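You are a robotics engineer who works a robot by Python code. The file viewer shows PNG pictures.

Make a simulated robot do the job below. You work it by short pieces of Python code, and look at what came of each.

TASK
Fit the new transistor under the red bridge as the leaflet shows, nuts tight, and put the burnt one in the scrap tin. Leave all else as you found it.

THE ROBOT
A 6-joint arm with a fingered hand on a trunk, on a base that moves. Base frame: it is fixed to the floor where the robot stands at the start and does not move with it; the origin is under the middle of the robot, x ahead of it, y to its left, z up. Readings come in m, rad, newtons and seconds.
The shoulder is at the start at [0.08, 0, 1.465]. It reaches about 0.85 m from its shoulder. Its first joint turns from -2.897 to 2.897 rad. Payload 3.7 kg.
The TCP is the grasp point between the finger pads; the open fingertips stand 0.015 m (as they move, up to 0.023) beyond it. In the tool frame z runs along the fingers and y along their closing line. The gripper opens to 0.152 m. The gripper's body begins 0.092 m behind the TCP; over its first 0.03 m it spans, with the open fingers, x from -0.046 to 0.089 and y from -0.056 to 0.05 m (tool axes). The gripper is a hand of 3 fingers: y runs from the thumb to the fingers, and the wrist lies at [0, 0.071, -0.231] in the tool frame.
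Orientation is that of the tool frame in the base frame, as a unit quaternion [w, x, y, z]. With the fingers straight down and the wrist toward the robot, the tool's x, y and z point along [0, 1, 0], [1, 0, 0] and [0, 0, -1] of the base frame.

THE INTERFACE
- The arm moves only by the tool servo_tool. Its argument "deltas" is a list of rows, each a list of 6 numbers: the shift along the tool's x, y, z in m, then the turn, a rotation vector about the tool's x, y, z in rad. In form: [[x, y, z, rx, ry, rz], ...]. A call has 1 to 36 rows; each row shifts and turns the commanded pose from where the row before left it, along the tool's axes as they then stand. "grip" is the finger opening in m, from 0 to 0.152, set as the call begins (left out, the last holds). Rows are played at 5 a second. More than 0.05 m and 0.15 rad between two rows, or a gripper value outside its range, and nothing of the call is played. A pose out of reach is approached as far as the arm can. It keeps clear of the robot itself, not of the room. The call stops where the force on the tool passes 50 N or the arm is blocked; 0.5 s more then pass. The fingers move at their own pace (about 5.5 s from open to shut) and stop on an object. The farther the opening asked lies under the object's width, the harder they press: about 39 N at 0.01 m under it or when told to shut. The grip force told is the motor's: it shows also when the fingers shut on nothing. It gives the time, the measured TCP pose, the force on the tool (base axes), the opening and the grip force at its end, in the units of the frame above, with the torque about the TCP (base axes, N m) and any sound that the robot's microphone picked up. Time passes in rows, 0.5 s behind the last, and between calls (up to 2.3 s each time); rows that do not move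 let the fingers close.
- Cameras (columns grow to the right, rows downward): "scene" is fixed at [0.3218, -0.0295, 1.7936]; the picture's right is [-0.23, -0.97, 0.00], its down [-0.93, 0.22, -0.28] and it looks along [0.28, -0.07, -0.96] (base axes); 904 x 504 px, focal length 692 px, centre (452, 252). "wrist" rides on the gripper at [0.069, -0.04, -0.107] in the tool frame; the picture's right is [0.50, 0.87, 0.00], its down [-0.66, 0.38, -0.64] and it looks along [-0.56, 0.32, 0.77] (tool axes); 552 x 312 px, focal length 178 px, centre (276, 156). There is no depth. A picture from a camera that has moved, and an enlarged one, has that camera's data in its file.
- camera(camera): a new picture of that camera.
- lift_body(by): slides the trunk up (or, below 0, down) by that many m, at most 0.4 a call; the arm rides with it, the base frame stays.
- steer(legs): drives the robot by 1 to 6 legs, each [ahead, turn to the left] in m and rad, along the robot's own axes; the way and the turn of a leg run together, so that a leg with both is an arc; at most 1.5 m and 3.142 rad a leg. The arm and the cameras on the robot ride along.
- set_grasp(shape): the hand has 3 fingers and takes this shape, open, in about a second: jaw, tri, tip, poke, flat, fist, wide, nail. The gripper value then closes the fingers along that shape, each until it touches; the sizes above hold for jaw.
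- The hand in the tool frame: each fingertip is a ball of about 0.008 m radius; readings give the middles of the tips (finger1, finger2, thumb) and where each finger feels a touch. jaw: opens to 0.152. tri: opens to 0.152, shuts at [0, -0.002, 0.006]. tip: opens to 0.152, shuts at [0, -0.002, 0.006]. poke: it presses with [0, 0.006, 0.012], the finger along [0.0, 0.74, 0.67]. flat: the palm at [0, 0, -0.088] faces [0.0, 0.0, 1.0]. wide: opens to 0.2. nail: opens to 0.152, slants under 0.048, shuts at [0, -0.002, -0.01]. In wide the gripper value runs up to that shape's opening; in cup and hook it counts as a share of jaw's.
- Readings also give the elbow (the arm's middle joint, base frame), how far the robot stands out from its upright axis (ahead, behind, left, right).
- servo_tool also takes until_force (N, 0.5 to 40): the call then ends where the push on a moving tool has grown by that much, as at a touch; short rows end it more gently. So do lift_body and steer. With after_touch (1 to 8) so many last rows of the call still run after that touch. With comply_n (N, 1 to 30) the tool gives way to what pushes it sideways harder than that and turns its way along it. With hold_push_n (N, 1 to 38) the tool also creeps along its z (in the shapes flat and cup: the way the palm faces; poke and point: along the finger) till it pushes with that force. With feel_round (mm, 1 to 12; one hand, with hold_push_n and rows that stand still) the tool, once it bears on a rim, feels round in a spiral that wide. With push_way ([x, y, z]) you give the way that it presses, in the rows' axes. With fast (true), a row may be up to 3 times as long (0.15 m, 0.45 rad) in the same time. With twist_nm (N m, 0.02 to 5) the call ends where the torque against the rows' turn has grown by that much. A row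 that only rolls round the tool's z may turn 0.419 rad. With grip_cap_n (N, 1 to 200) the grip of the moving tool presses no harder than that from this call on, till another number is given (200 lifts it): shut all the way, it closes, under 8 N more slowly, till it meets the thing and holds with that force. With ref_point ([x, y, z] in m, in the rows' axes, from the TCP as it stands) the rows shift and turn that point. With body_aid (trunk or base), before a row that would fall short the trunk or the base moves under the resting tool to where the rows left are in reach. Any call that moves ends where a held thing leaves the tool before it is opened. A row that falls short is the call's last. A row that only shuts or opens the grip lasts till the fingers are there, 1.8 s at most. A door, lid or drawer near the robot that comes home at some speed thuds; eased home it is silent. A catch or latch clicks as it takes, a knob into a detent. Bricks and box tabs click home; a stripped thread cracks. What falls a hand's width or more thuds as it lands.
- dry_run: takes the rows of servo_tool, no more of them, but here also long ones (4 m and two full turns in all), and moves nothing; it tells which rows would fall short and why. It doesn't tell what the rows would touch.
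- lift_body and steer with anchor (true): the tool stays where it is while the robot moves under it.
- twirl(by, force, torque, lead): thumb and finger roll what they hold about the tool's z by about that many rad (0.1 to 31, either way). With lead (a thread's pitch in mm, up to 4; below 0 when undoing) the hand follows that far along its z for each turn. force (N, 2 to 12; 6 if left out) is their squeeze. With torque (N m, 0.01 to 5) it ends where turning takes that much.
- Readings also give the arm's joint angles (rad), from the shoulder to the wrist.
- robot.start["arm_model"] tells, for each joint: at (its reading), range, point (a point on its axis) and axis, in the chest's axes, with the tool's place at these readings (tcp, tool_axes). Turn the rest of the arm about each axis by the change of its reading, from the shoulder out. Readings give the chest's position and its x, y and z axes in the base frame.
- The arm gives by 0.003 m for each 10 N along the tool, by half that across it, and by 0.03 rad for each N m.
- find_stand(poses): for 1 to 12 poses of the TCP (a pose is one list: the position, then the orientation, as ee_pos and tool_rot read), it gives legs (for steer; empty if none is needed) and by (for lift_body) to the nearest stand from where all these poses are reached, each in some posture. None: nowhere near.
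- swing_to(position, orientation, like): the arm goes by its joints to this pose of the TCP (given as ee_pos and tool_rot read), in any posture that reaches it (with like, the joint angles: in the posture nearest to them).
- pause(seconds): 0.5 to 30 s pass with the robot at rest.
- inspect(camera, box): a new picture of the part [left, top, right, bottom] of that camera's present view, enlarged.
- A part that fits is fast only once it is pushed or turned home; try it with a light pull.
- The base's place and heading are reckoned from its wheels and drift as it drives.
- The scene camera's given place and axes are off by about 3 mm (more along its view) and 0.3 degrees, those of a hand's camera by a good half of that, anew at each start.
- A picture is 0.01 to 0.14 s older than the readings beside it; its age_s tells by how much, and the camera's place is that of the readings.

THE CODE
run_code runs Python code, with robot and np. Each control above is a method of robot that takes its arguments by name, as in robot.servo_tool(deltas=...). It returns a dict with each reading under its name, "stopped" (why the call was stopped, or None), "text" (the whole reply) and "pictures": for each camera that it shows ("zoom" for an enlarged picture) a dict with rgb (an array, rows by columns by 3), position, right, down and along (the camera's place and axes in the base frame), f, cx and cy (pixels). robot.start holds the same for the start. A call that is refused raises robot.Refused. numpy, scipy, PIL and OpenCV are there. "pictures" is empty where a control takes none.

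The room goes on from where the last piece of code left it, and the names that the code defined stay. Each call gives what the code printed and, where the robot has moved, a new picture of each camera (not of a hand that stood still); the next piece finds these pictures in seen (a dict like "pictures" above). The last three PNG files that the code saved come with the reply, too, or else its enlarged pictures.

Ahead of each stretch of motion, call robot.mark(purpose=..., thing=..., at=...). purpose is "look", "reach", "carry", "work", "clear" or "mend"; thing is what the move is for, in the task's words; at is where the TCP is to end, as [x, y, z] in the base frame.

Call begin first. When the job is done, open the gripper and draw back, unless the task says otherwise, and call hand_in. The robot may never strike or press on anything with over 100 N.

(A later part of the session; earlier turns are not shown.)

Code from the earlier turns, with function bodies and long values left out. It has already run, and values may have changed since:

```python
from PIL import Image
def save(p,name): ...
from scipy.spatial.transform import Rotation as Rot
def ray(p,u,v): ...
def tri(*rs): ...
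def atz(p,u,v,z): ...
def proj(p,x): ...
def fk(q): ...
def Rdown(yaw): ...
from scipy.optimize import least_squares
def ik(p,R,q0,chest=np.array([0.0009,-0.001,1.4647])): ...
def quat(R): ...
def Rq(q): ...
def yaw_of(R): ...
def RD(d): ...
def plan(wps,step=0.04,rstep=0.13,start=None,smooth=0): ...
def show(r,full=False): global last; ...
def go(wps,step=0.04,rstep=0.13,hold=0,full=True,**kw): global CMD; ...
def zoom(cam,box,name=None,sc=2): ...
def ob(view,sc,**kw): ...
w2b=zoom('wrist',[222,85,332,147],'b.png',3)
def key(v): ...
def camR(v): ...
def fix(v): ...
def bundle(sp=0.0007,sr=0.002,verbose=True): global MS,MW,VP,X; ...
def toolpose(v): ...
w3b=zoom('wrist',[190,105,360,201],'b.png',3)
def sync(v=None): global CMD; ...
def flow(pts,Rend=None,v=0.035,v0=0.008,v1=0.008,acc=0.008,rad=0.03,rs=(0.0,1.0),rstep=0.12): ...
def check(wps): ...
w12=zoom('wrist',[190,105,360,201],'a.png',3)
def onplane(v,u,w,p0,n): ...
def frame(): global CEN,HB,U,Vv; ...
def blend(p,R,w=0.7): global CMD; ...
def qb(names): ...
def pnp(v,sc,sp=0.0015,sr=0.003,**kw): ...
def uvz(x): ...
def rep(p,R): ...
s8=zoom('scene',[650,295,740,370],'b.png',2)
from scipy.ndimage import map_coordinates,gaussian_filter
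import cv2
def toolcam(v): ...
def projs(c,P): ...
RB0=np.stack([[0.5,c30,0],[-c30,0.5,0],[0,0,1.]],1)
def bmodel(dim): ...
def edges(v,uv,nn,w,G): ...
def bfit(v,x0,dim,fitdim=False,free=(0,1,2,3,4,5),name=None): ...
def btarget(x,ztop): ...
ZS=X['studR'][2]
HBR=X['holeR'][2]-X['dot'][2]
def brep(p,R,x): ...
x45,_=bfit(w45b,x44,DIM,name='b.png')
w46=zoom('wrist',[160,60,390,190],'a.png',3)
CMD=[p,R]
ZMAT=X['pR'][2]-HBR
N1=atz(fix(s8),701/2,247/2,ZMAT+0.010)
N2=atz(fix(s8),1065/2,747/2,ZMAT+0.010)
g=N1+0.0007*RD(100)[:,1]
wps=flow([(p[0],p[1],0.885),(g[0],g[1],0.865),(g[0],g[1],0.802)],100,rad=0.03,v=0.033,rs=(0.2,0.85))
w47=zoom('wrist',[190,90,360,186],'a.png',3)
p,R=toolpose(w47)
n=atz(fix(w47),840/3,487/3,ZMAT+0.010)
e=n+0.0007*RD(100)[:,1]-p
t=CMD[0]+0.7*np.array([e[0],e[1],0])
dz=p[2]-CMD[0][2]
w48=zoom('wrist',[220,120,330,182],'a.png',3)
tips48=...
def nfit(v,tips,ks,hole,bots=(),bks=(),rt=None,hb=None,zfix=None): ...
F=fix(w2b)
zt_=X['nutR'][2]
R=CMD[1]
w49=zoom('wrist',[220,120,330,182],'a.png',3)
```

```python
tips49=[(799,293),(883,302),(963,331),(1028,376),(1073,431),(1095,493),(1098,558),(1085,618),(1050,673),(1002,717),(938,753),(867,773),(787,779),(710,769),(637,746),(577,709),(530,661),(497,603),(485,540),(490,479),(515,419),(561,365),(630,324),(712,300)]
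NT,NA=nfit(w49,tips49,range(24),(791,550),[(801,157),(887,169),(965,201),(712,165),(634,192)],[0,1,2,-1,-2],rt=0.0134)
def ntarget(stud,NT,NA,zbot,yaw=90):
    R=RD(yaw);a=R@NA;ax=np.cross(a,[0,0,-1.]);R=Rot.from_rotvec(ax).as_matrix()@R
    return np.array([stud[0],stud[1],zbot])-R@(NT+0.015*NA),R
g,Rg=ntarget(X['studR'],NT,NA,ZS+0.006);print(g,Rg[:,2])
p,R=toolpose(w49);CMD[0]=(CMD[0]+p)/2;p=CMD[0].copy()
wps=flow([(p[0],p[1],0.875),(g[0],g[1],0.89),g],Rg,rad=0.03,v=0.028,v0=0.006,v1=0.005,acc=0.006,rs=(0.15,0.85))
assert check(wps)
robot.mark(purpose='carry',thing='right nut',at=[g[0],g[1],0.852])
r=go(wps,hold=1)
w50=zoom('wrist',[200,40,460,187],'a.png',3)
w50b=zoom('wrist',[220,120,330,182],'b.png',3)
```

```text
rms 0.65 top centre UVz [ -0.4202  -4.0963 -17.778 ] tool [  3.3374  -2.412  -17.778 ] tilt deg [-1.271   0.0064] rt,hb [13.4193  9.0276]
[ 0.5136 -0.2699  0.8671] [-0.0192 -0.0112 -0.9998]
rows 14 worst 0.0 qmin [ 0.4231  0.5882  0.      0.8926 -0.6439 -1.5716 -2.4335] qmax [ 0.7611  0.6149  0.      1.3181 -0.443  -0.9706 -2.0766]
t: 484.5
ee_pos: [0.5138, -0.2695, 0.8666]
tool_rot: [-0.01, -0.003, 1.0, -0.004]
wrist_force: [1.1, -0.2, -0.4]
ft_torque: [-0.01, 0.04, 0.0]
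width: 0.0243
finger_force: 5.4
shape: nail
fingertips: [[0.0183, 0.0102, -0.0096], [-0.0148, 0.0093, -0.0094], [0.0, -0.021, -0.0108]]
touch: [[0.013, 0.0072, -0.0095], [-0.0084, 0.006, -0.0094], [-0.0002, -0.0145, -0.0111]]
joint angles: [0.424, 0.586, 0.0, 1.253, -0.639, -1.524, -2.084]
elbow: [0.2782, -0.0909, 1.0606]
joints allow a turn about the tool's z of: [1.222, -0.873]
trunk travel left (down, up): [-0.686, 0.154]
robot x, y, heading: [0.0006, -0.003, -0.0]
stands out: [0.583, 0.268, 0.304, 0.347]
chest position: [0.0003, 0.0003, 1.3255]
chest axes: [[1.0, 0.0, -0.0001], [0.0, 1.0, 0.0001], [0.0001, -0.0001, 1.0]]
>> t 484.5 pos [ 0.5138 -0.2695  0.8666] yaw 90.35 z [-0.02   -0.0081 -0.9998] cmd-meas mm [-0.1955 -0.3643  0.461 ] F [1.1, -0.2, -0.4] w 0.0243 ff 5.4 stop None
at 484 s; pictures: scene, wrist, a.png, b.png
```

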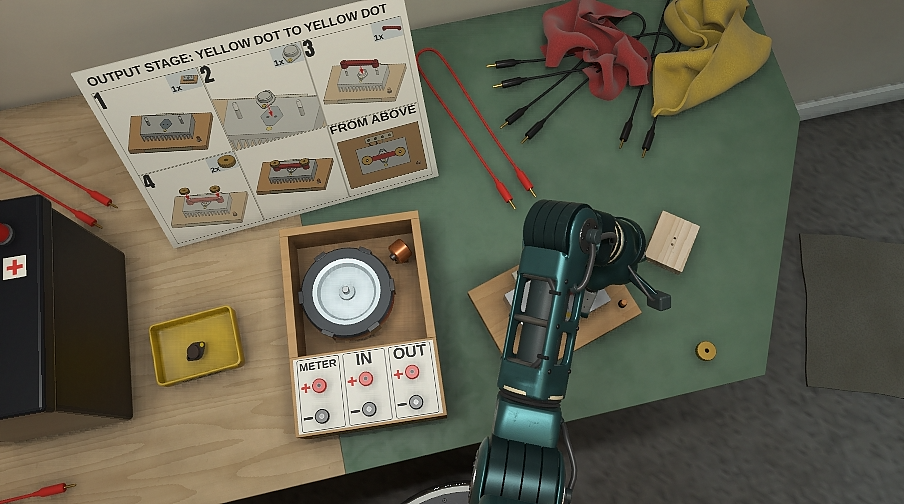

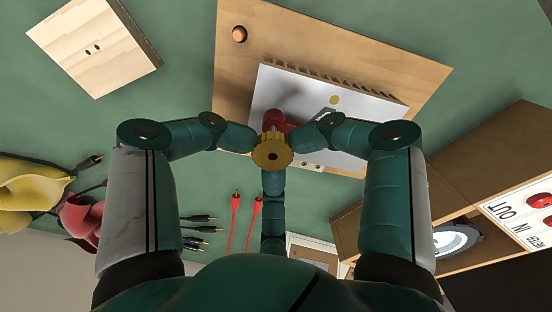

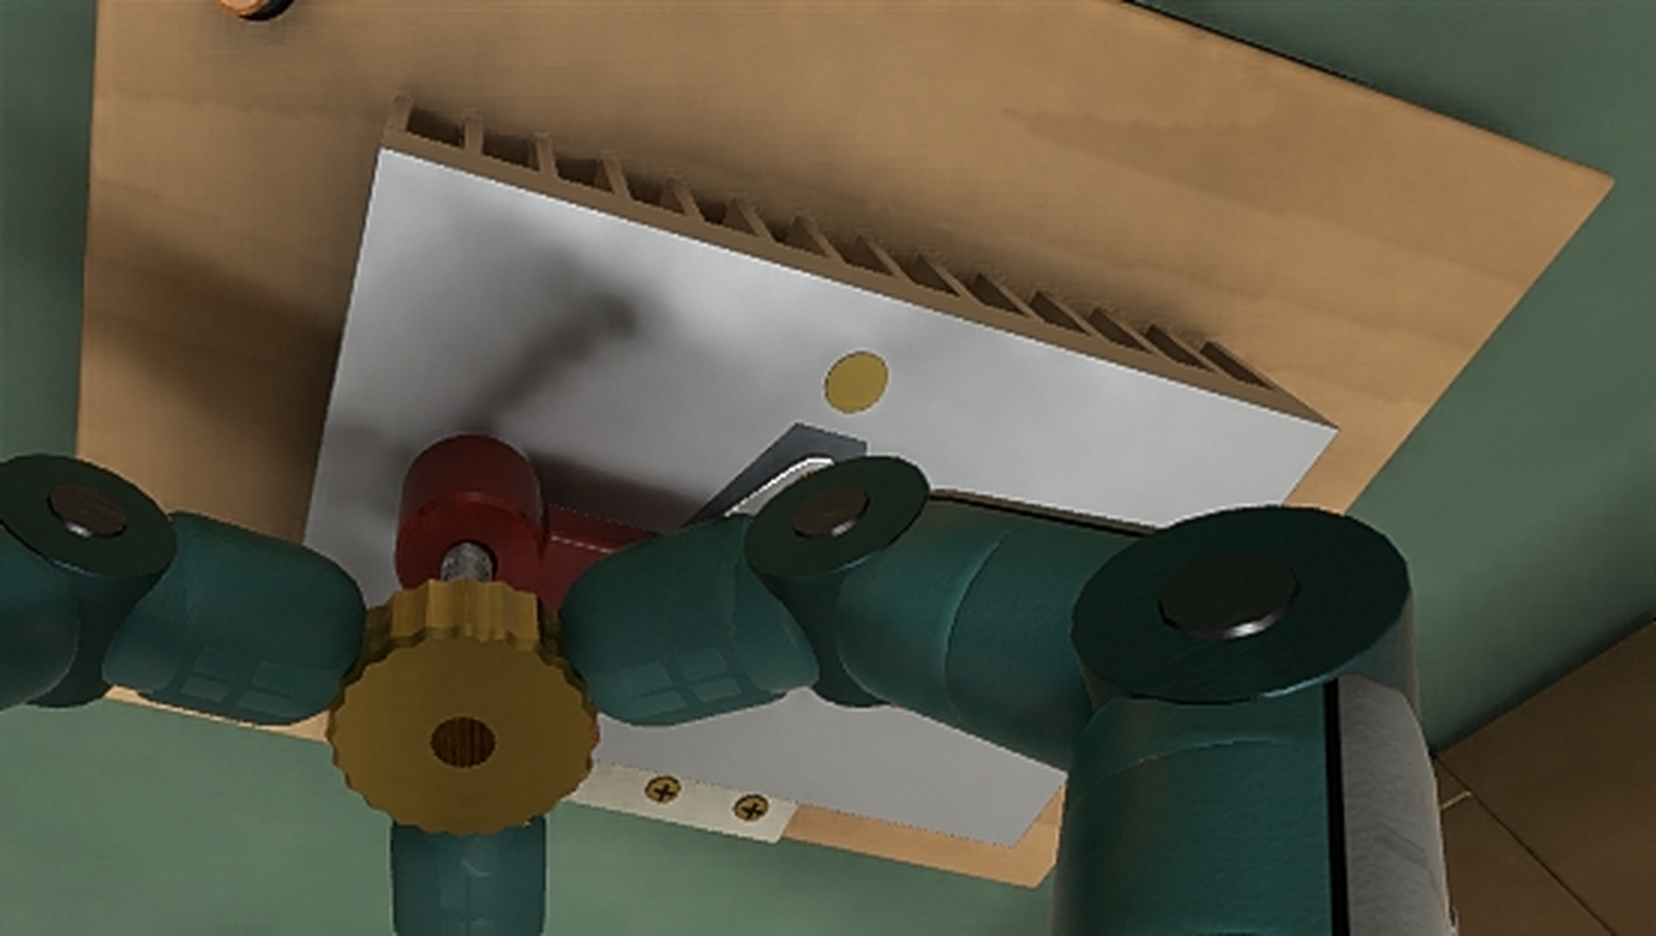

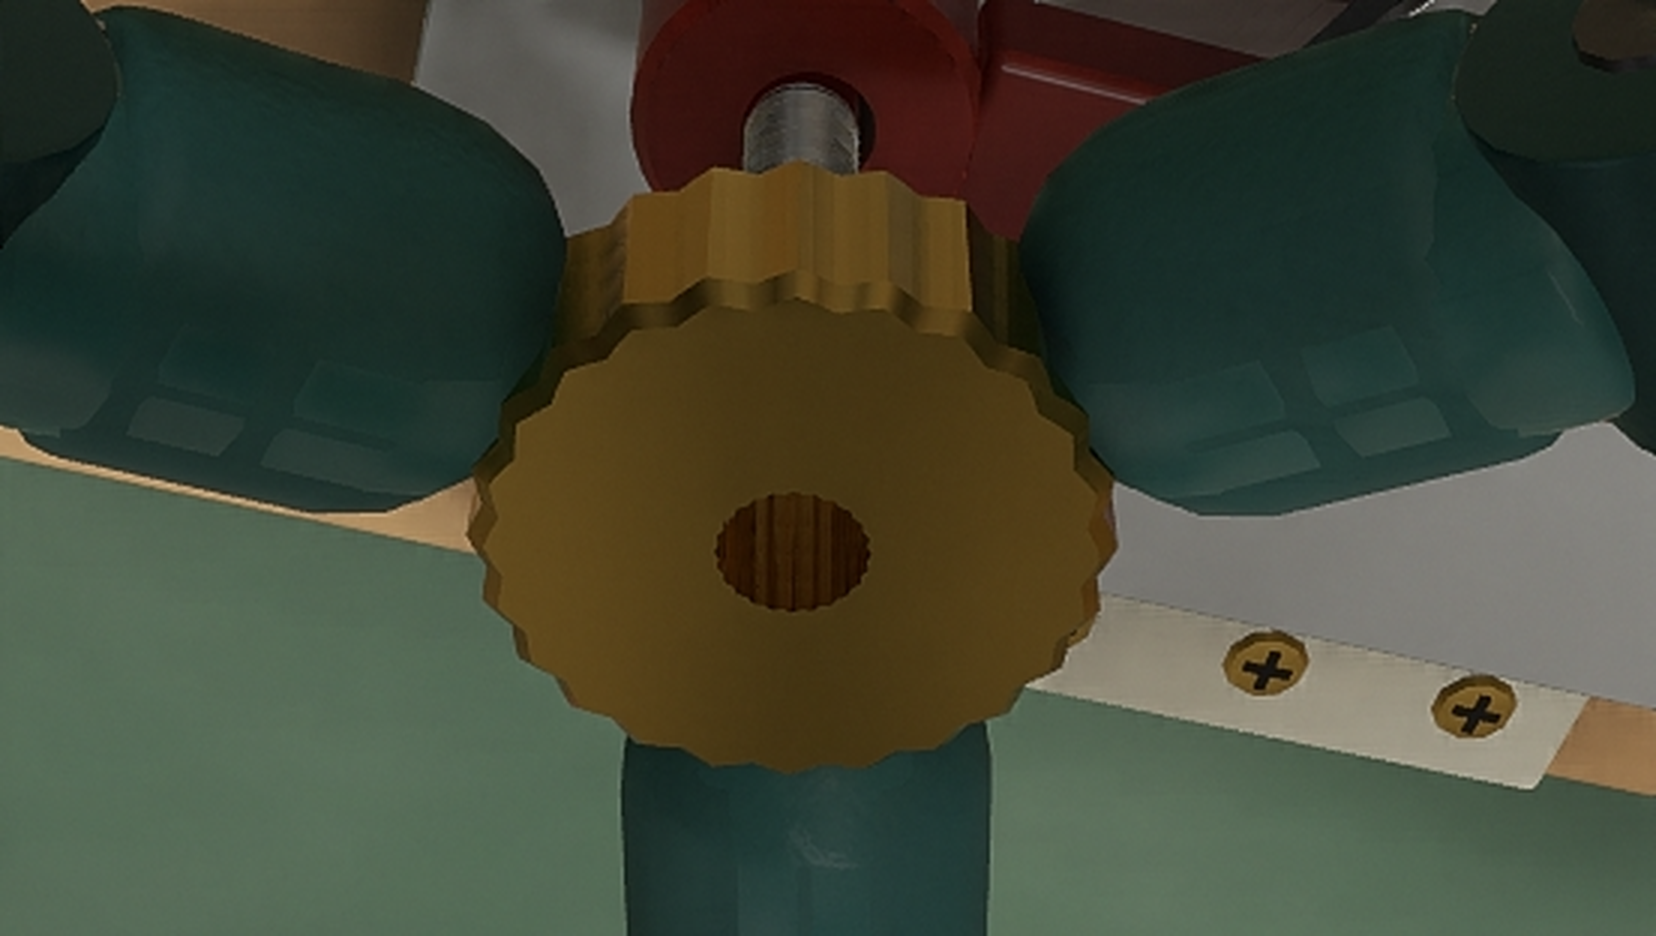

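```python
def nmodel(x,dim):
    ro,dv,hb=dim;P=[];Q=[];G=[]
    for k in range(48):
        a0,a1=np.radians(7.5*k)+x[5],np.radians(7.5*(k+1))+x[5]
        r0,r1=(ro,ro-dv) if k%2==0 else (ro-dv,ro)
        A=np.array([r0*np.sin(a0),-r0*np.cos(a0),0]);B=np.array([r1*np.sin(a1),-r1*np.cos(a1),0])
        if 12<=k<36: z=0.0008;g=0
        elif k<4 or k>=44: z=hb;g=1
        else: continue
        for t in (0.3,0.5,0.7): P.append(A+(B-A)*t+[0,0,z]);Q.append(A+(B-A)*(t+.05)+[0,0,z]);G.append(g)
    R=Rot.from_rotvec([x[3],x[4],0]).as_matrix()
    return (np.array(P)@R.T+x[:3])@RB0.T,(np.array(Q)@R.T+x[:3])@RB0.T,np.array(G)
def nedge(v,x0,dim,free,fitdim=False,name=None):
    c=toolcam(v);im=v['rgb'].astype(float);ch=im[...,0]*0.5+im[...,1]*0.5-im[...,2]
    x=np.array(x0,float);dim=np.array(dim,float);free=list(free);sc=v['f']/893
    def pr(x,dim):
        P,Q,G=nmodel(x,dim);a=projs(c,P);t=projs(c,Q)-a;n=np.stack([-t[:,1],t[:,0]],1);n/=np.linalg.norm(n,axis=1)[:,None]
        n*=np.sign((n*(a.mean(0)-a)).sum(1))[:,None];return a,n
    def meas(x,w):
        a,n=pr(x,dim);ts=np.arange(-w,w+.01,0.1);q=a[:,None]+ts[None,:,None]*n[:,None]-0.5
        g=np.gradient(gaussian_filter(map_coordinates(ch,[q[...,1],q[...,0]],order=1),(0,6)),axis=1);i=g.argmax(1);return a+ts[i][:,None]*n,n,ts[i]
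    best=min(((np.std(np.diff(meas(np.r_[x[:5],ph],8*sc)[2])),ph) for ph in np.radians(np.arange(-7.5,7.5,0.5))));x[5]=best[1]
    for w in (8,5,3,3,3):
        tg,n,_=meas(x,w*sc)
        def f(z):
            xx=x.copy();xx[free]=z[:len(free)];dd=z[len(free):] if fitdim else dim
            return ((pr(xx,dd)[0]-tg)*n).sum(1)
        s=least_squares(f,np.r_[x[free],dim] if fitdim else x[free],x_scale=1e-3,loss='soft_l1',f_scale=0.3)
        x[free]=s.x[:len(free)]
        if fitdim: dim=s.x[len(free):]
    print('rms',np.sqrt(np.mean(s.fun**2)).round(2),'UVz',x[:3]*1000,'deg',np.degrees(x[3:]),'dim',dim*1000)
    if name:
        o=cv2.resize(v['rgb'],None,fx=3,fy=3,interpolation=cv2.INTER_CUBIC)
        for q in pr(x,dim)[0]: cv2.circle(o,(int(q[0]*3),int(q[1]*3)),2,(0,255,255),-1)
        Image.fromarray(o).save(name)
    return x,dim
DD=[]
for v,n in ((w3b,'nutR'),(w12,'nutL'),(w2b,'nutR')):
    p,R=toolpose(v);a=RB0.T@R.T@[0,0,-1.]
    x0=np.r_[RB0.T@R.T@(X[n]-p),-a[1],a[0],0];print(n,x0[:3]*1000)
    DD.append(nedge(v,x0,[0.0142,0.0007,0.009],(0,1,5),True,'a.png' if v is w3b else None)[1])
ND=np.mean(DD,0)
for v in (w48,w49,w50b): xn,_=nedge(v,[-0.0004 if v is not w48 else -0.0013,-0.004,-0.0177,0,0,0],ND,range(6),name='b.png')
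p,R=pnp(w50,3,dot=(856,381),m3=(798,422),m4=(867,441),cFR=(379,146),cFL=(1339,430),cBL=(1012,847),s2=(662,790),s1=(750,807),bFL=(1616,180),bBL=(1035,888))
```

```text
nutR [ -0.9957   0.5434 -13.6183]
rms 0.38 UVz [ -0.9604   0.785  -13.6183] deg [-0.2854  0.0444 -0.4323] dim [14.1636  0.6724  9.7468]
nutL [ -0.1429  -0.6191 -12.8292]
rms 0.77 UVz [ -0.2792  -0.4409 -12.8292] deg [0.2323 0.0831 0.2875] dim [14.0153  0.7077  9.9675]
nutR [-2.695  -4.7539 24.1388]
rms 0.19 UVz [-2.6998 -4.6331 24.1388] deg [-0.1724  0.1373 -0.311 ] dim [14.3441  0.7164  9.2475]
rms 0.6 UVz [ -1.3223  -2.5246 -16.9023] deg [ 0.0445 -0.309   0.7455] dim [14.1743  0.6988  9.6539]
rms 0.61 UVz [ -0.4676  -3.4482 -17.2175] deg [-1.2635 -0.0705  1.595 ] dim [14.1743  0.6988  9.6539]
rms 0.62 UVz [ -0.4406  -3.2453 -17.0755] deg [-0.0797 -0.1343  1.3991] dim [14.1743  0.6988  9.6539]
pnp rms px 0.24 tool [ 0.5142 -0.2692  0.8676] yaw 90.49 z [-0.0154 -0.0072 -0.9999] CMD [ 0.5136 -0.2699  0.8671]
at 484 s; pictures: a.png, b.png
```

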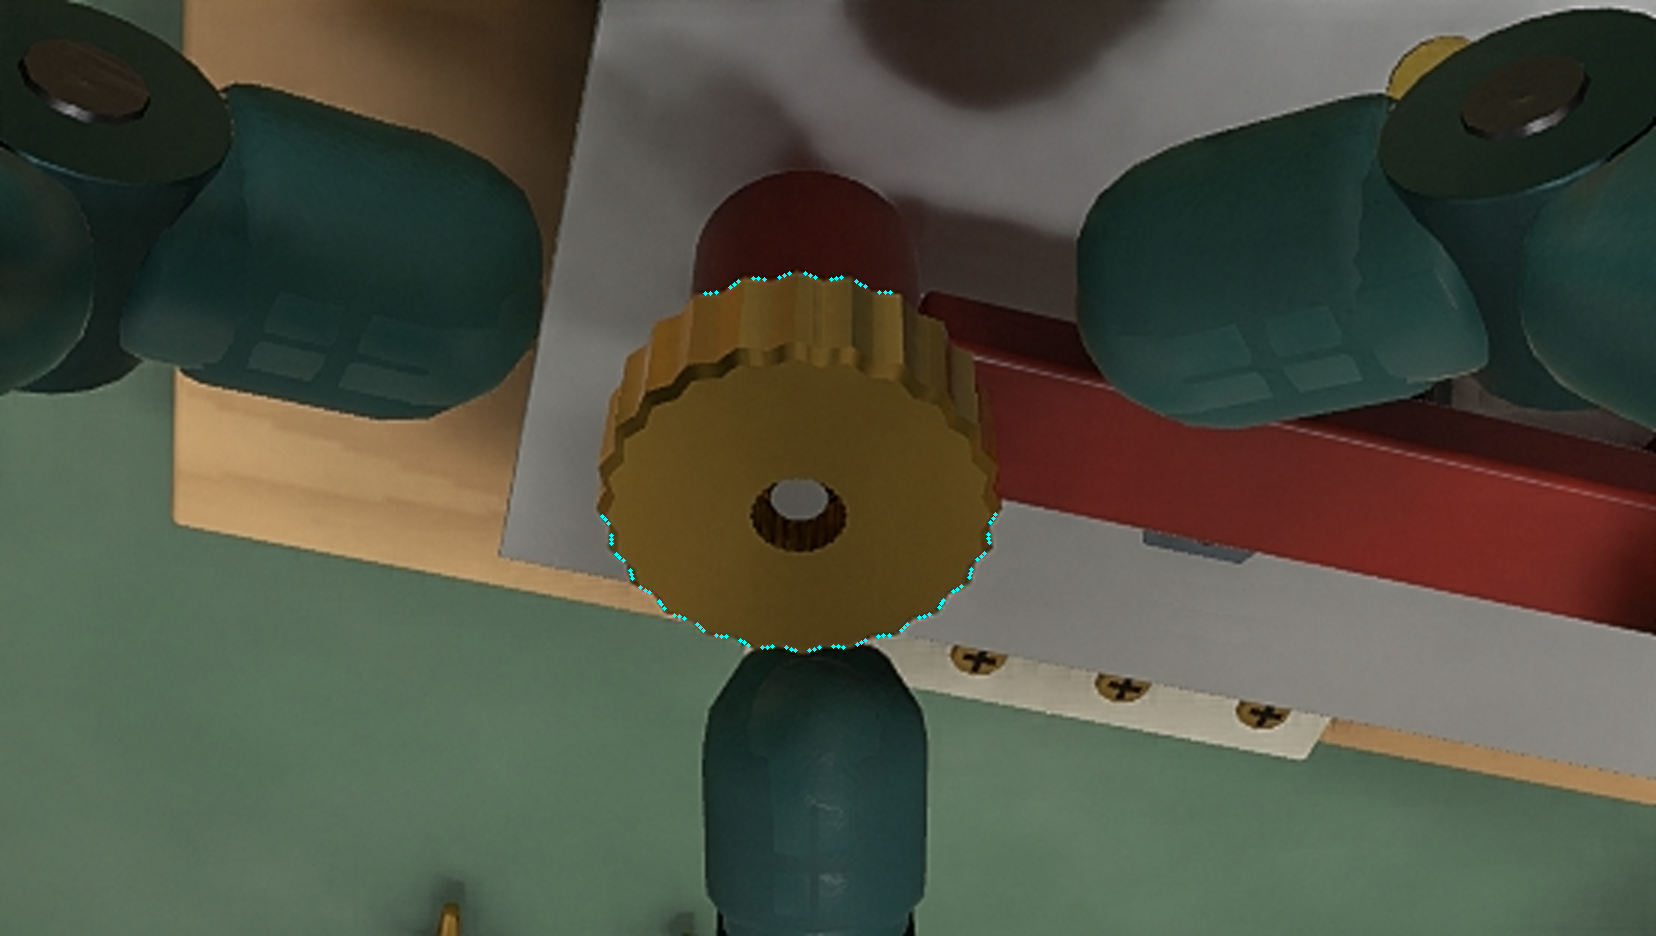

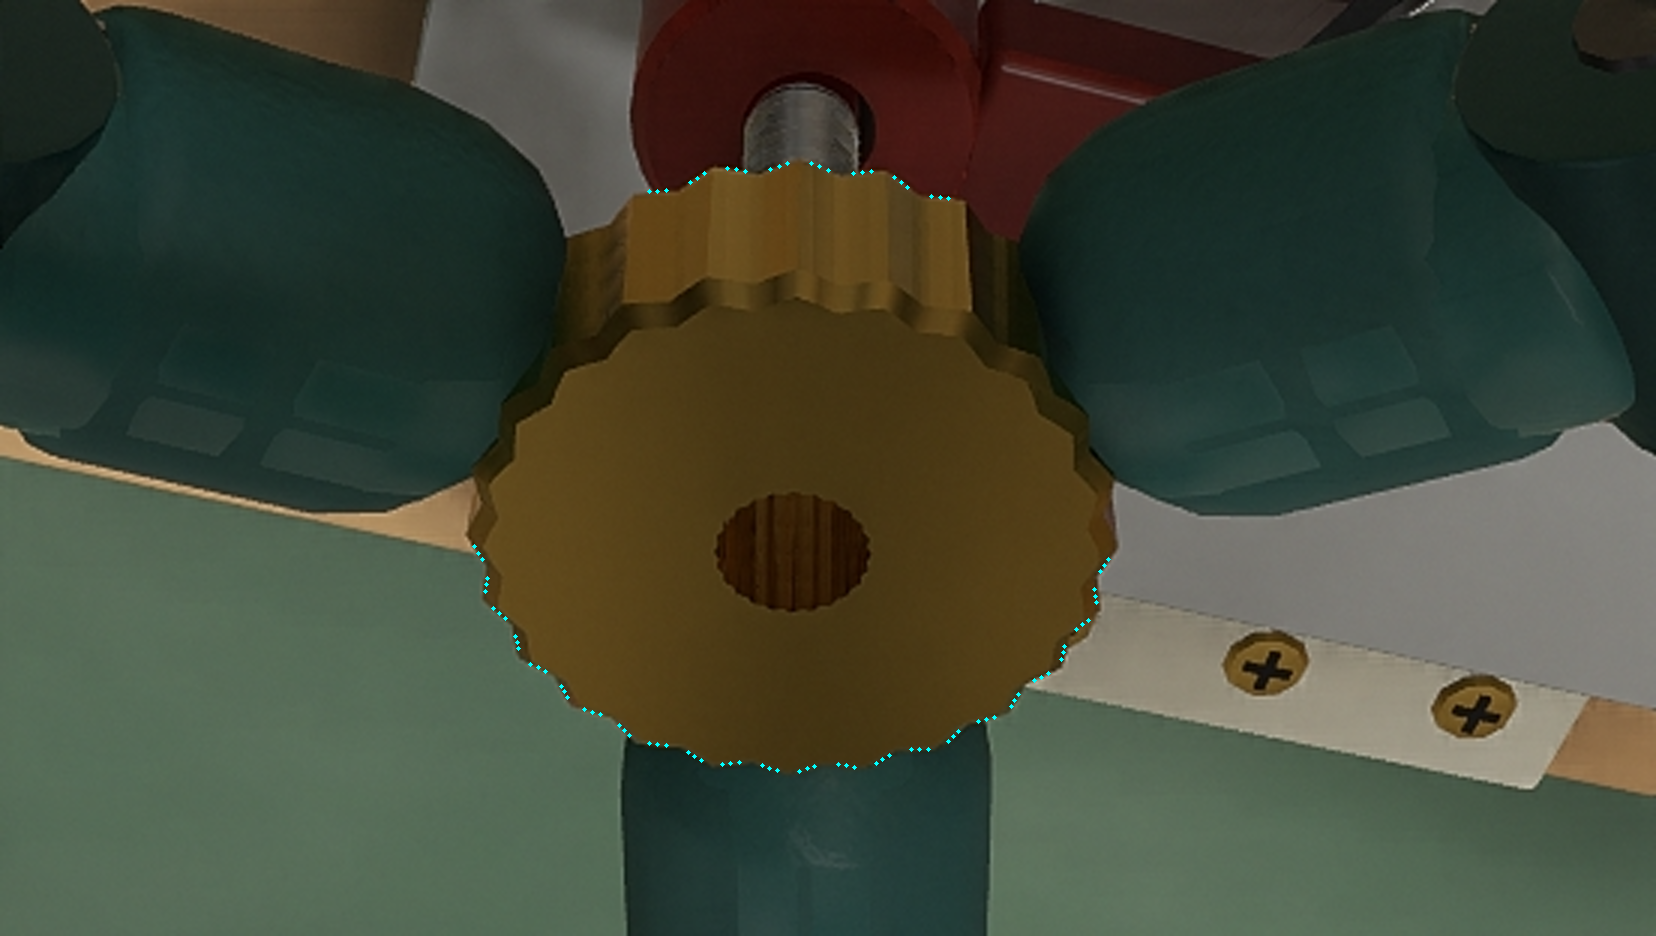

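```python
def nset(x,dv=0.0):
    ray_=np.array([0,0.65,0.76])/0.65
    return RB0@(x[:3]+dv*ray_),RB0@Rot.from_rotvec([x[3],x[4],0]).as_matrix()[:,2]
NT,NA=nset(xn,0.0002)
def nrep(p,R,stud):
    b=p+R@(NT+0.015*NA);print('hub bottom - stud tip mm',((b-stud)*1000).round(2),'axis',R@NA);return b-stud
nrep(p,R,X['studR'])
g,Rg=ntarget(X['studR'],NT,NA,ZS+0.002)
r=go([(CMD[0]+(g-p),Rg@R.T@CMD[1],0.0015)],full=False,until_force=3)
w51=zoom('wrist',[200,40,460,187],'a.png',3)
```

```text
hub bottom - stud tip mm [1.24 0.91 5.62] axis [-0.013  -0.0085 -0.9999]
>> t 485.6 pos [ 0.5121 -0.2724  0.862 ] yaw 89.88 z [-0.006  0.004 -1.   ] cmd-meas mm [0.3034 1.6257 1.492 ] F [-0.1, 0.2, -1.0] w 0.0247 ff 5.9 stop None
at 486 s; pictures: scene, wrist, a.png
```

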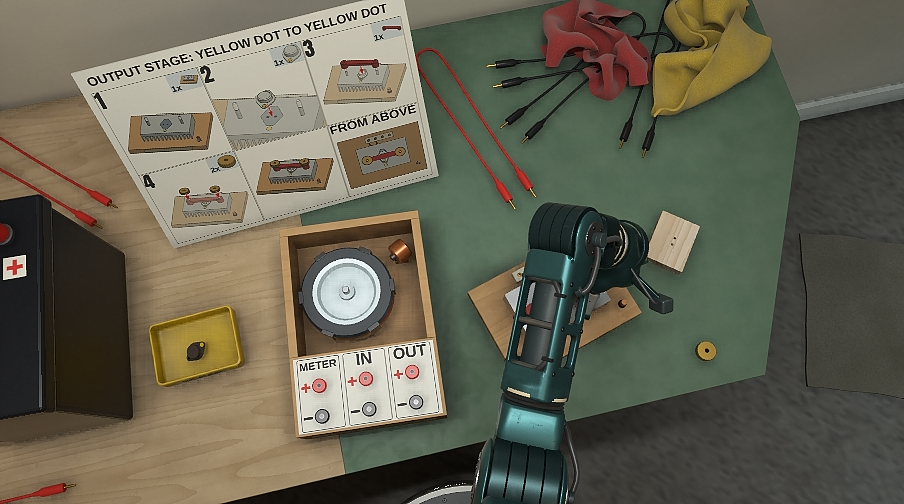

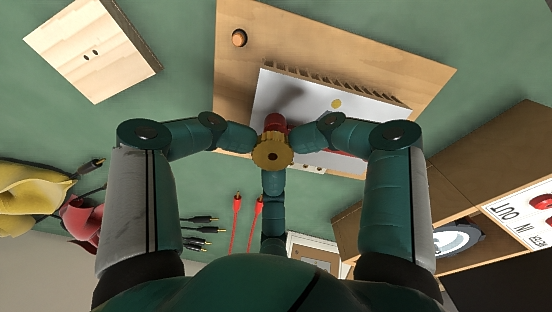

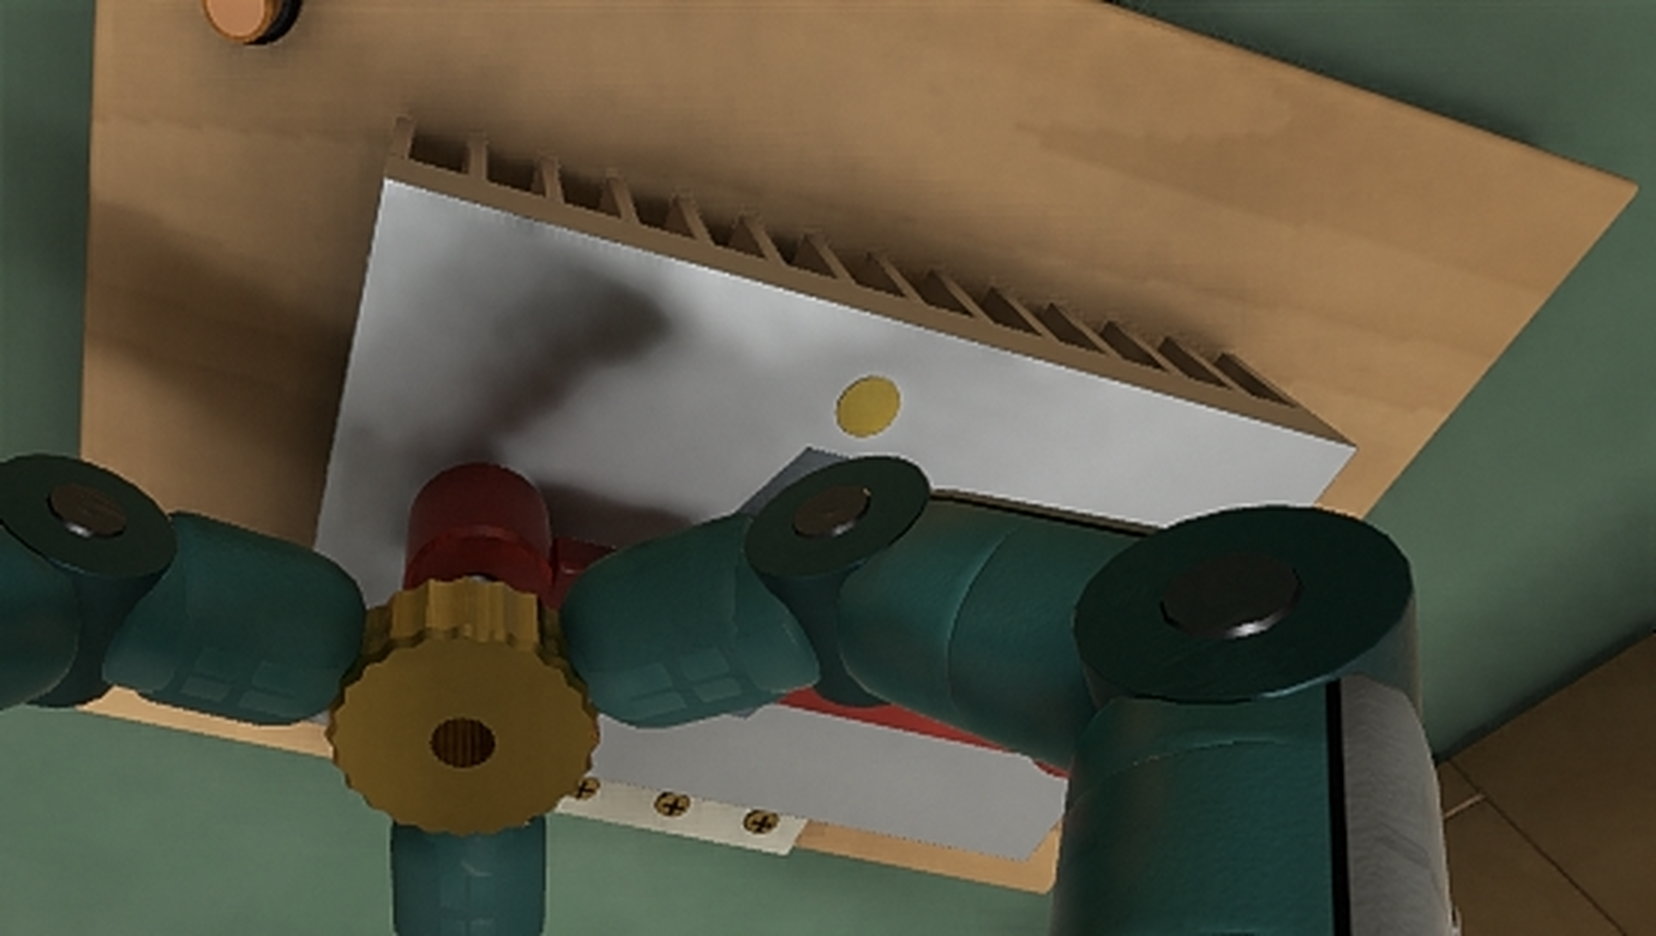

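```python
p,R=pnp(w51,3,dot=(868,406),m3=(809,447),cFR=(385,178),cFL=(1358,447),cBL=(1026,861),s2=(672,804),s1=(761,821),bFL=(1640,187),bBL=(1047,893))
e=-nrep(p,R,X['studR']);e[2]=0
assert np.linalg.norm(e)<0.0018
r=go([(CMD[0]+0.85*e+[0,0,-0.0003],None,0.002),(CMD[0]+0.85*e+[0,0,-0.016],None,0.0012)],until_force=2.5)
w52=zoom('wrist',[200,40,460,187],'a.png',3)
w52b=zoom('wrist',[220,120,330,182])
xn2,_=nedge(w52b,xn,ND,range(6),name='b.png')
```

```text
pnp rms px 0.16 tool [ 0.5125 -0.2718  0.8642] yaw 89.88 z [-0.0043  0.0041 -1.    ] CMD [ 0.5124 -0.2708  0.8635]
hub bottom - stud tip mm [-0.51 -1.67  2.1 ] axis [-0.002   0.0028 -1.    ]
t: 488.8
ee_pos: [0.5114, -0.2723, 0.8514]
tool_rot: [-0.003, 0.001, 1.0, 0.002]
wrist_force: [0.8, 0.1, -0.4]
ft_torque: [-0.01, 0.0, 0.0]
width: 0.0247
finger_force: 5.8
shape: nail
fingertips: [[0.0183, 0.0102, -0.0096], [-0.0148, 0.0093, -0.0094], [-0.001, -0.0227, -0.0114]]
touch: [[0.0126, 0.0072, -0.0109], [-0.0089, 0.0056, -0.01], [-0.0005, -0.015, -0.011]]
joint angles: [0.435, 0.576, 0.0, 1.22, -0.627, -1.485, -2.051]
elbow: [0.2754, -0.0915, 1.0593]
joints allow a turn about the tool's z of: [1.047, -0.873]
trunk travel left (down, up): [-0.686, 0.154]
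robot x, y, heading: [0.0006, -0.003, -0.0]
stands out: [0.581, 0.268, 0.304, 0.348]
chest position: [0.0005, 0.0002, 1.3255]
chest axes: [[1.0, -0.0001, -0.0002], [0.0001, 1.0, 0.0002], [0.0002, -0.0002, 1.0]]
stopped in row 14: the force on the tool changed by as much as was asked; the commanded pose now lies on the row's line, as far along as the tool got
>> t 488.8 pos [ 0.5114 -0.2723  0.8514] yaw 89.88 z [-0.006  0.004 -1.   ] cmd-meas mm [ 1.4335  2.9445 -3.908 ] F [0.8, 0.1, -0.4] w 0.0247 ff 5.8 stop stopped in row 14: the force on the tool changed by as much as was asked; the commanded pose now lies on the row's line, as far along as the tool got
rms 0.65 UVz [ -0.4096  -3.0781 -16.9754] deg [-0.4882 -0.5682  1.4079] dim [14.1743  0.6988  9.6539]
at 489 s; pictures: scene, wrist, a.png, b.png
```

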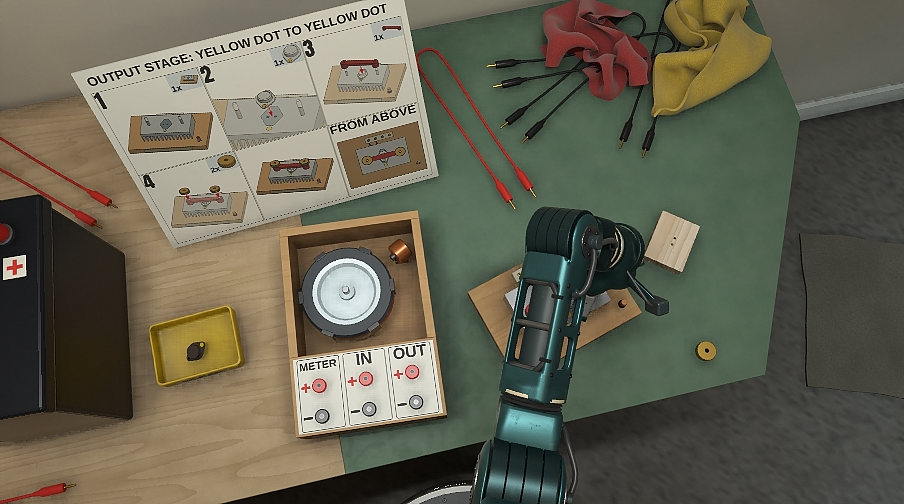

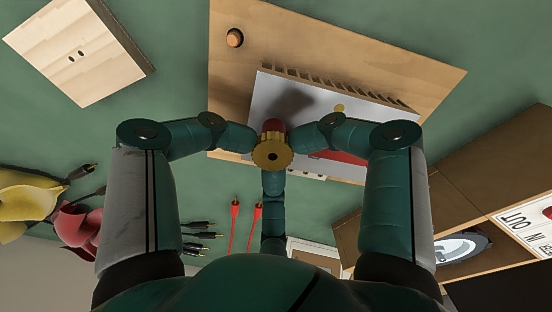

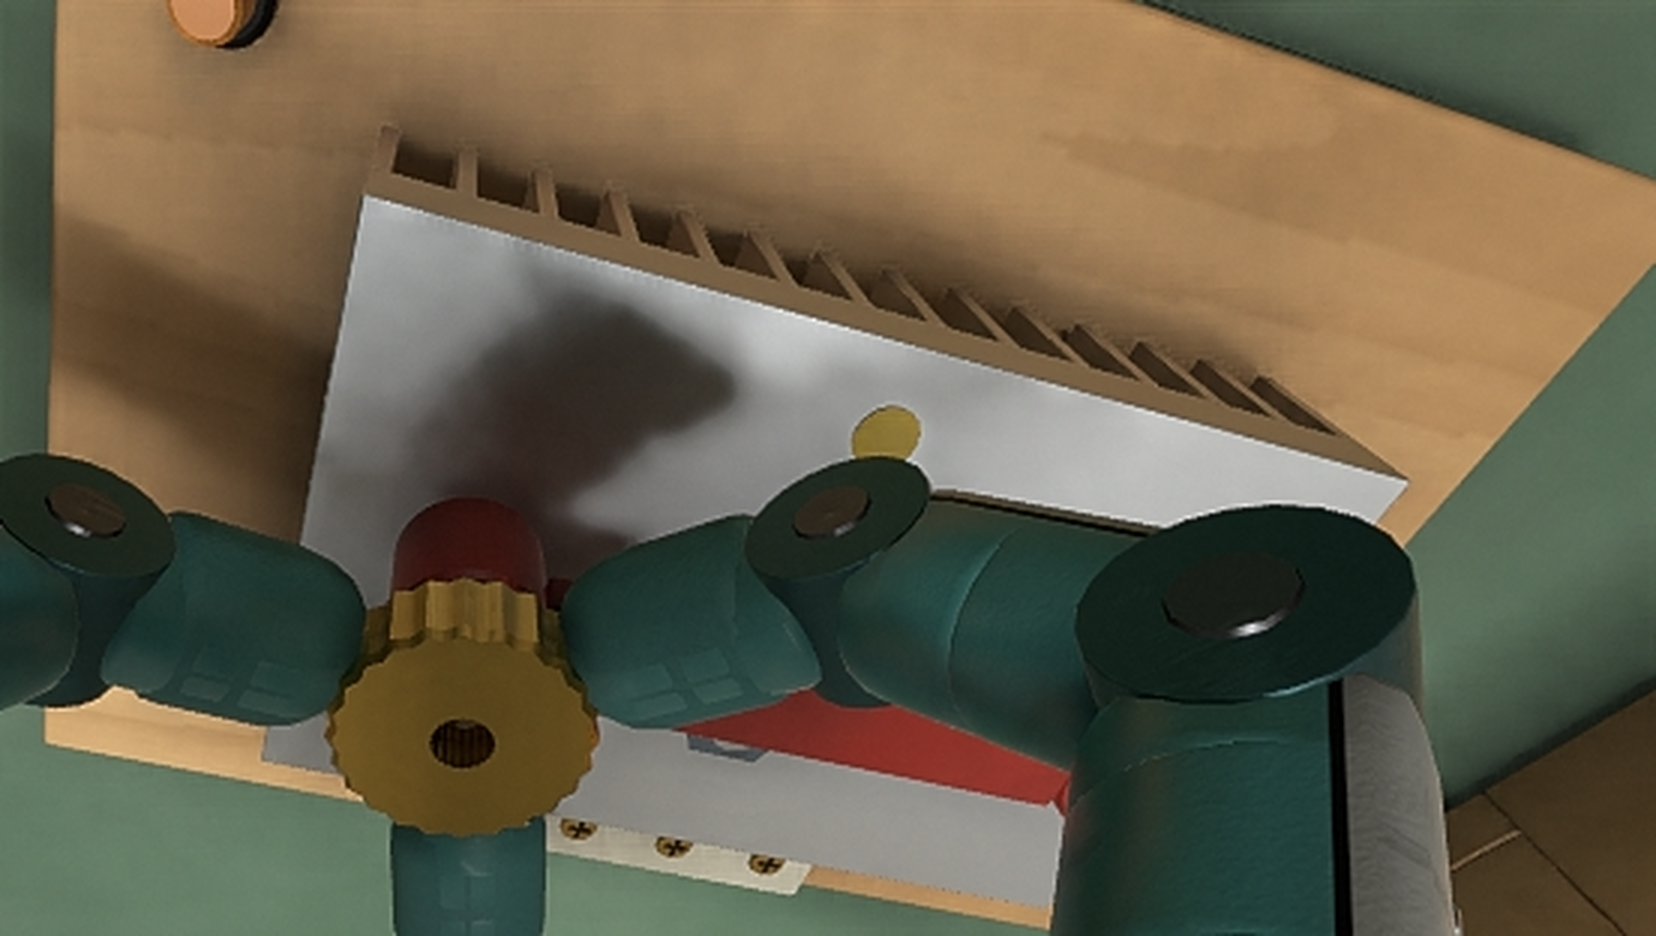

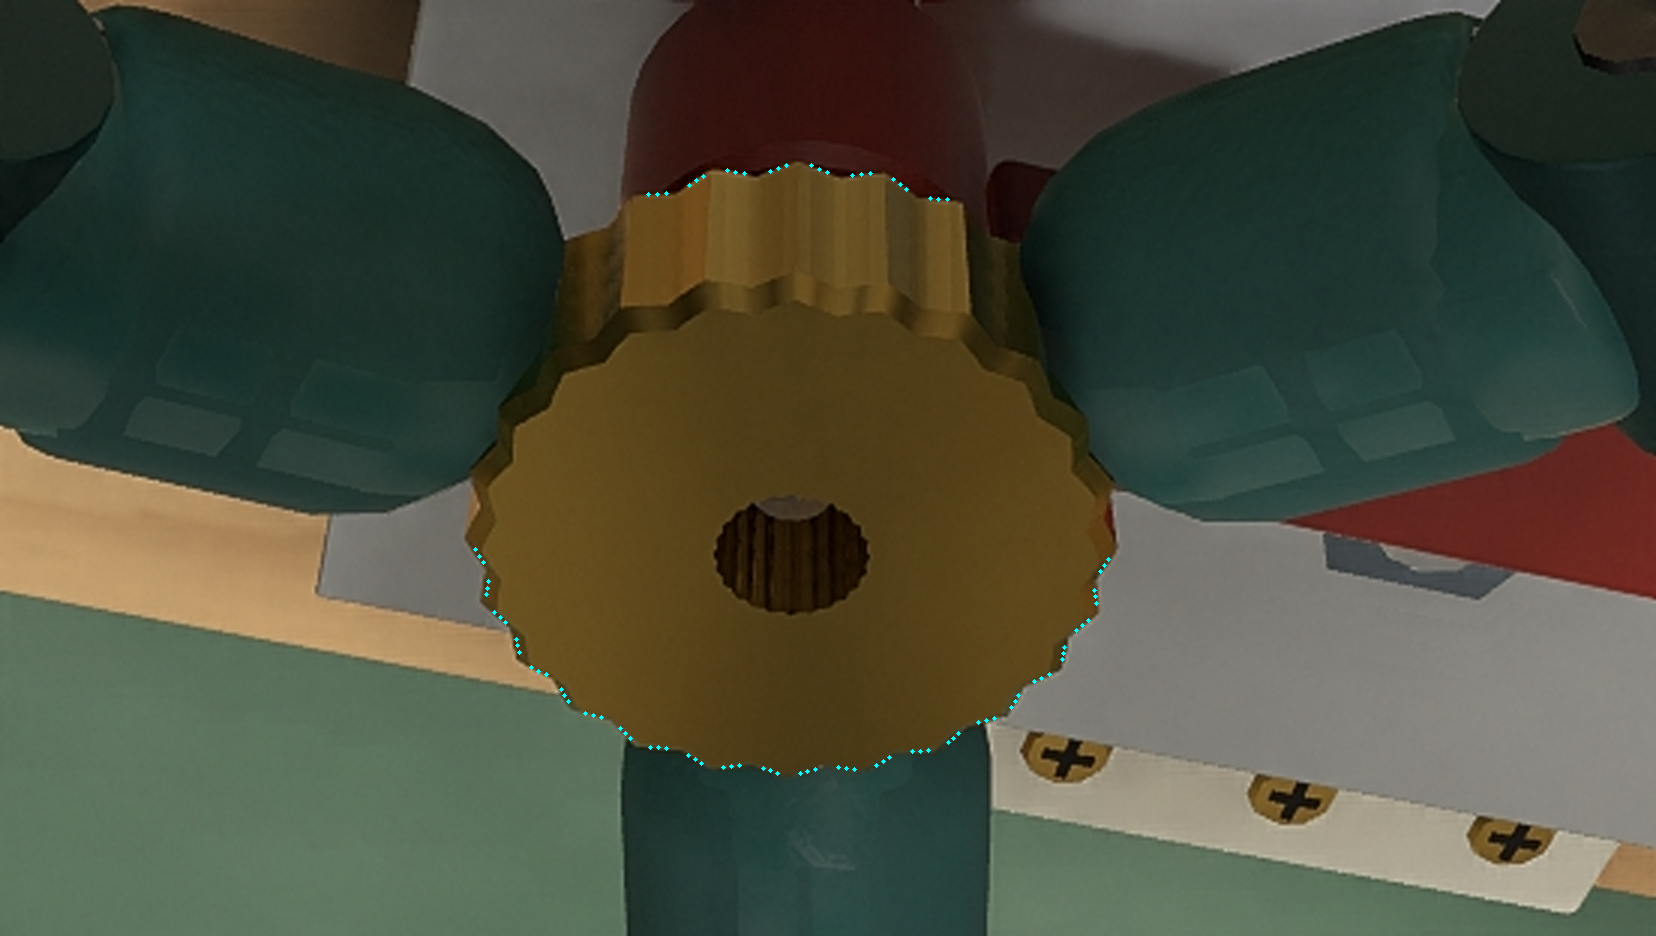

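```python
p,R=pnp(w52,3,cFR=(365,194),cFL=(1409,482),cBR=(262,760),s3=(578,829),s2=(675,846),s1=(767,863),bBR=(44,742),m1=(753,762),m2=(689,751))
NT,NA=nset(xn2);nrep(p,R,X['studR'])
CMD=[p,R]
sR=X['studR'];sL=X['studL']
def about(stud,deg,dz,n):
    p,R=CMD;c=np.array([stud[0],stud[1],p[2]]);out=[]
    for i in range(1,n+1):
        Z=Rot.from_rotvec([0,0,np.radians(deg)*i/n]).as_matrix();out.append((c+Z@(p-c)+[0,0,dz*min(1,2*i/n)],Z@R,0.04))
    return out
robot.mark(purpose='work',thing='right nut',at=[sR[0],sR[1],0.852])
r=go(about(sR,-40,-0.0008,6),rstep=0.14)
r=go([(CMD[0],None)],hold=1,grip=0.034,full=False)
r=go([((sR[0],sR[1],0.855),90)],full=False)
w53=zoom('wrist',[190,105,360,201],'a.png',3)
r=robot.twirl(by=7.33,force=6,lead=1.0,torque=0.15);show(r,True)
w54=zoom('wrist',[190,105,360,201],'b.png',3)
```

```text
pnp rms px 0.28 tool [ 0.513  -0.27    0.8521] yaw 89.96 z [-0.0071  0.0045 -1.    ] CMD [ 0.5122 -0.2715  0.8515]
hub bottom - stud tip mm [ 0.09  0.11 -9.88] axis [ 0.0052  0.0002 -1.    ]
t: 490.8
ee_pos: [0.5131, -0.2728, 0.8508]
tool_rot: [-0.005, 0.344, 0.939, 0.002]
wrist_force: [2.5, -0.1, 1.3]
ft_torque: [0.02, 0.03, 0.0]
width: 0.0245
finger_force: 7.0
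shape: nail
fingertips: [[0.0175, 0.0101, -0.0106], [-0.0148, 0.0093, -0.0094], [0.0, -0.0216, -0.0108]]
touch: [[0.012, 0.0071, -0.0107], [-0.0104, 0.0055, -0.01], [0.0004, -0.0147, -0.0118]]
joint angles: [0.429, 0.777, 0.0, 0.831, -0.682, -1.78, -1.388]
elbow: [0.3194, -0.1082, 1.1095]
joints allow a turn about the tool's z of: [0.349, -1.571]
trunk travel left (down, up): [-0.686, 0.154]
robot x, y, heading: [0.0006, -0.003, -0.0]
stands out: [0.617, 0.268, 0.304, 0.338]
chest position: [0.0002, -0.0, 1.3252]
chest axes: [[1.0, 0.0, -0.0005], [0.0, 1.0, 0.0001], [0.0005, -0.0001, 1.0]]
>> t 490.8 pos [ 0.5131 -0.2728  0.8508] yaw 49.76 z [-0.008   0.0072 -0.9999] cmd-meas mm [0.6397 0.802  0.4602] F [2.5, -0.1, 1.3] w 0.0245 ff 7.0 stop None
>> t 492.3 pos [ 0.5116 -0.2733  0.851 ] yaw 49.76 z [-0.008   0.0072 -0.9999] cmd-meas mm [2.1397 1.302  0.2602] F [0.1, 0.0, 0.2] w 0.0332 ff 0.0 stop None
>> t 494.0 pos [ 0.5082 -0.2727  0.8554] yaw 89.54 z [-0.002 -0.006 -1.   ] cmd-meas mm [ 2.4085  0.6231 -0.4   ] F [0.0, -0.5, -0.1] w 0.0334 ff 0.1 stop None
t: 540.4
ee_pos: [0.5099, -0.2736, 0.8516]
tool_rot: [0.006, 0.01, 1.0, -0.003]
wrist_force: [-0.4, -0.1, 0.3]
mean force: [0.3, 0.46, -0.77]
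ft_torque: [-0.03, 0.0, -0.02]
width: 0.0335
finger_force: 0.0
shape: nail
fingertips: [[0.0219, 0.013, -0.0099], [-0.0229, 0.0112, -0.0097], [0.0003, -0.0256, -0.0109]]
joint angles: [0.438, 0.559, 0.0, 1.248, -0.63, -1.484, -2.035]
elbow: [0.2707, -0.0898, 1.0547]
trunk travel left (down, up): [-0.686, 0.154]
robot x, y, heading: [0.0006, -0.003, -0.0]
stands out: [0.584, 0.268, 0.304, 0.352]
chest position: [-0.0004, 0.0003, 1.3258]
chest axes: [[1.0, 0.0, 0.0], [0.0, 1.0, 0.0001], [0.0, -0.0001, 1.0]]
fingers rolled: 7.33
strokes: 8
>> t 540.4 pos [ 0.5099 -0.2736  0.8516] yaw 88.85 z [ 0.0119 -0.0061 -0.9999] cmd-meas mm [0.7085 1.5231 3.4   ] F [-0.4, -0.1, 0.3] w 0.0335 ff 0.0 stop None
at 540 s; pictures: scene, wrist, a.png, b.png
```

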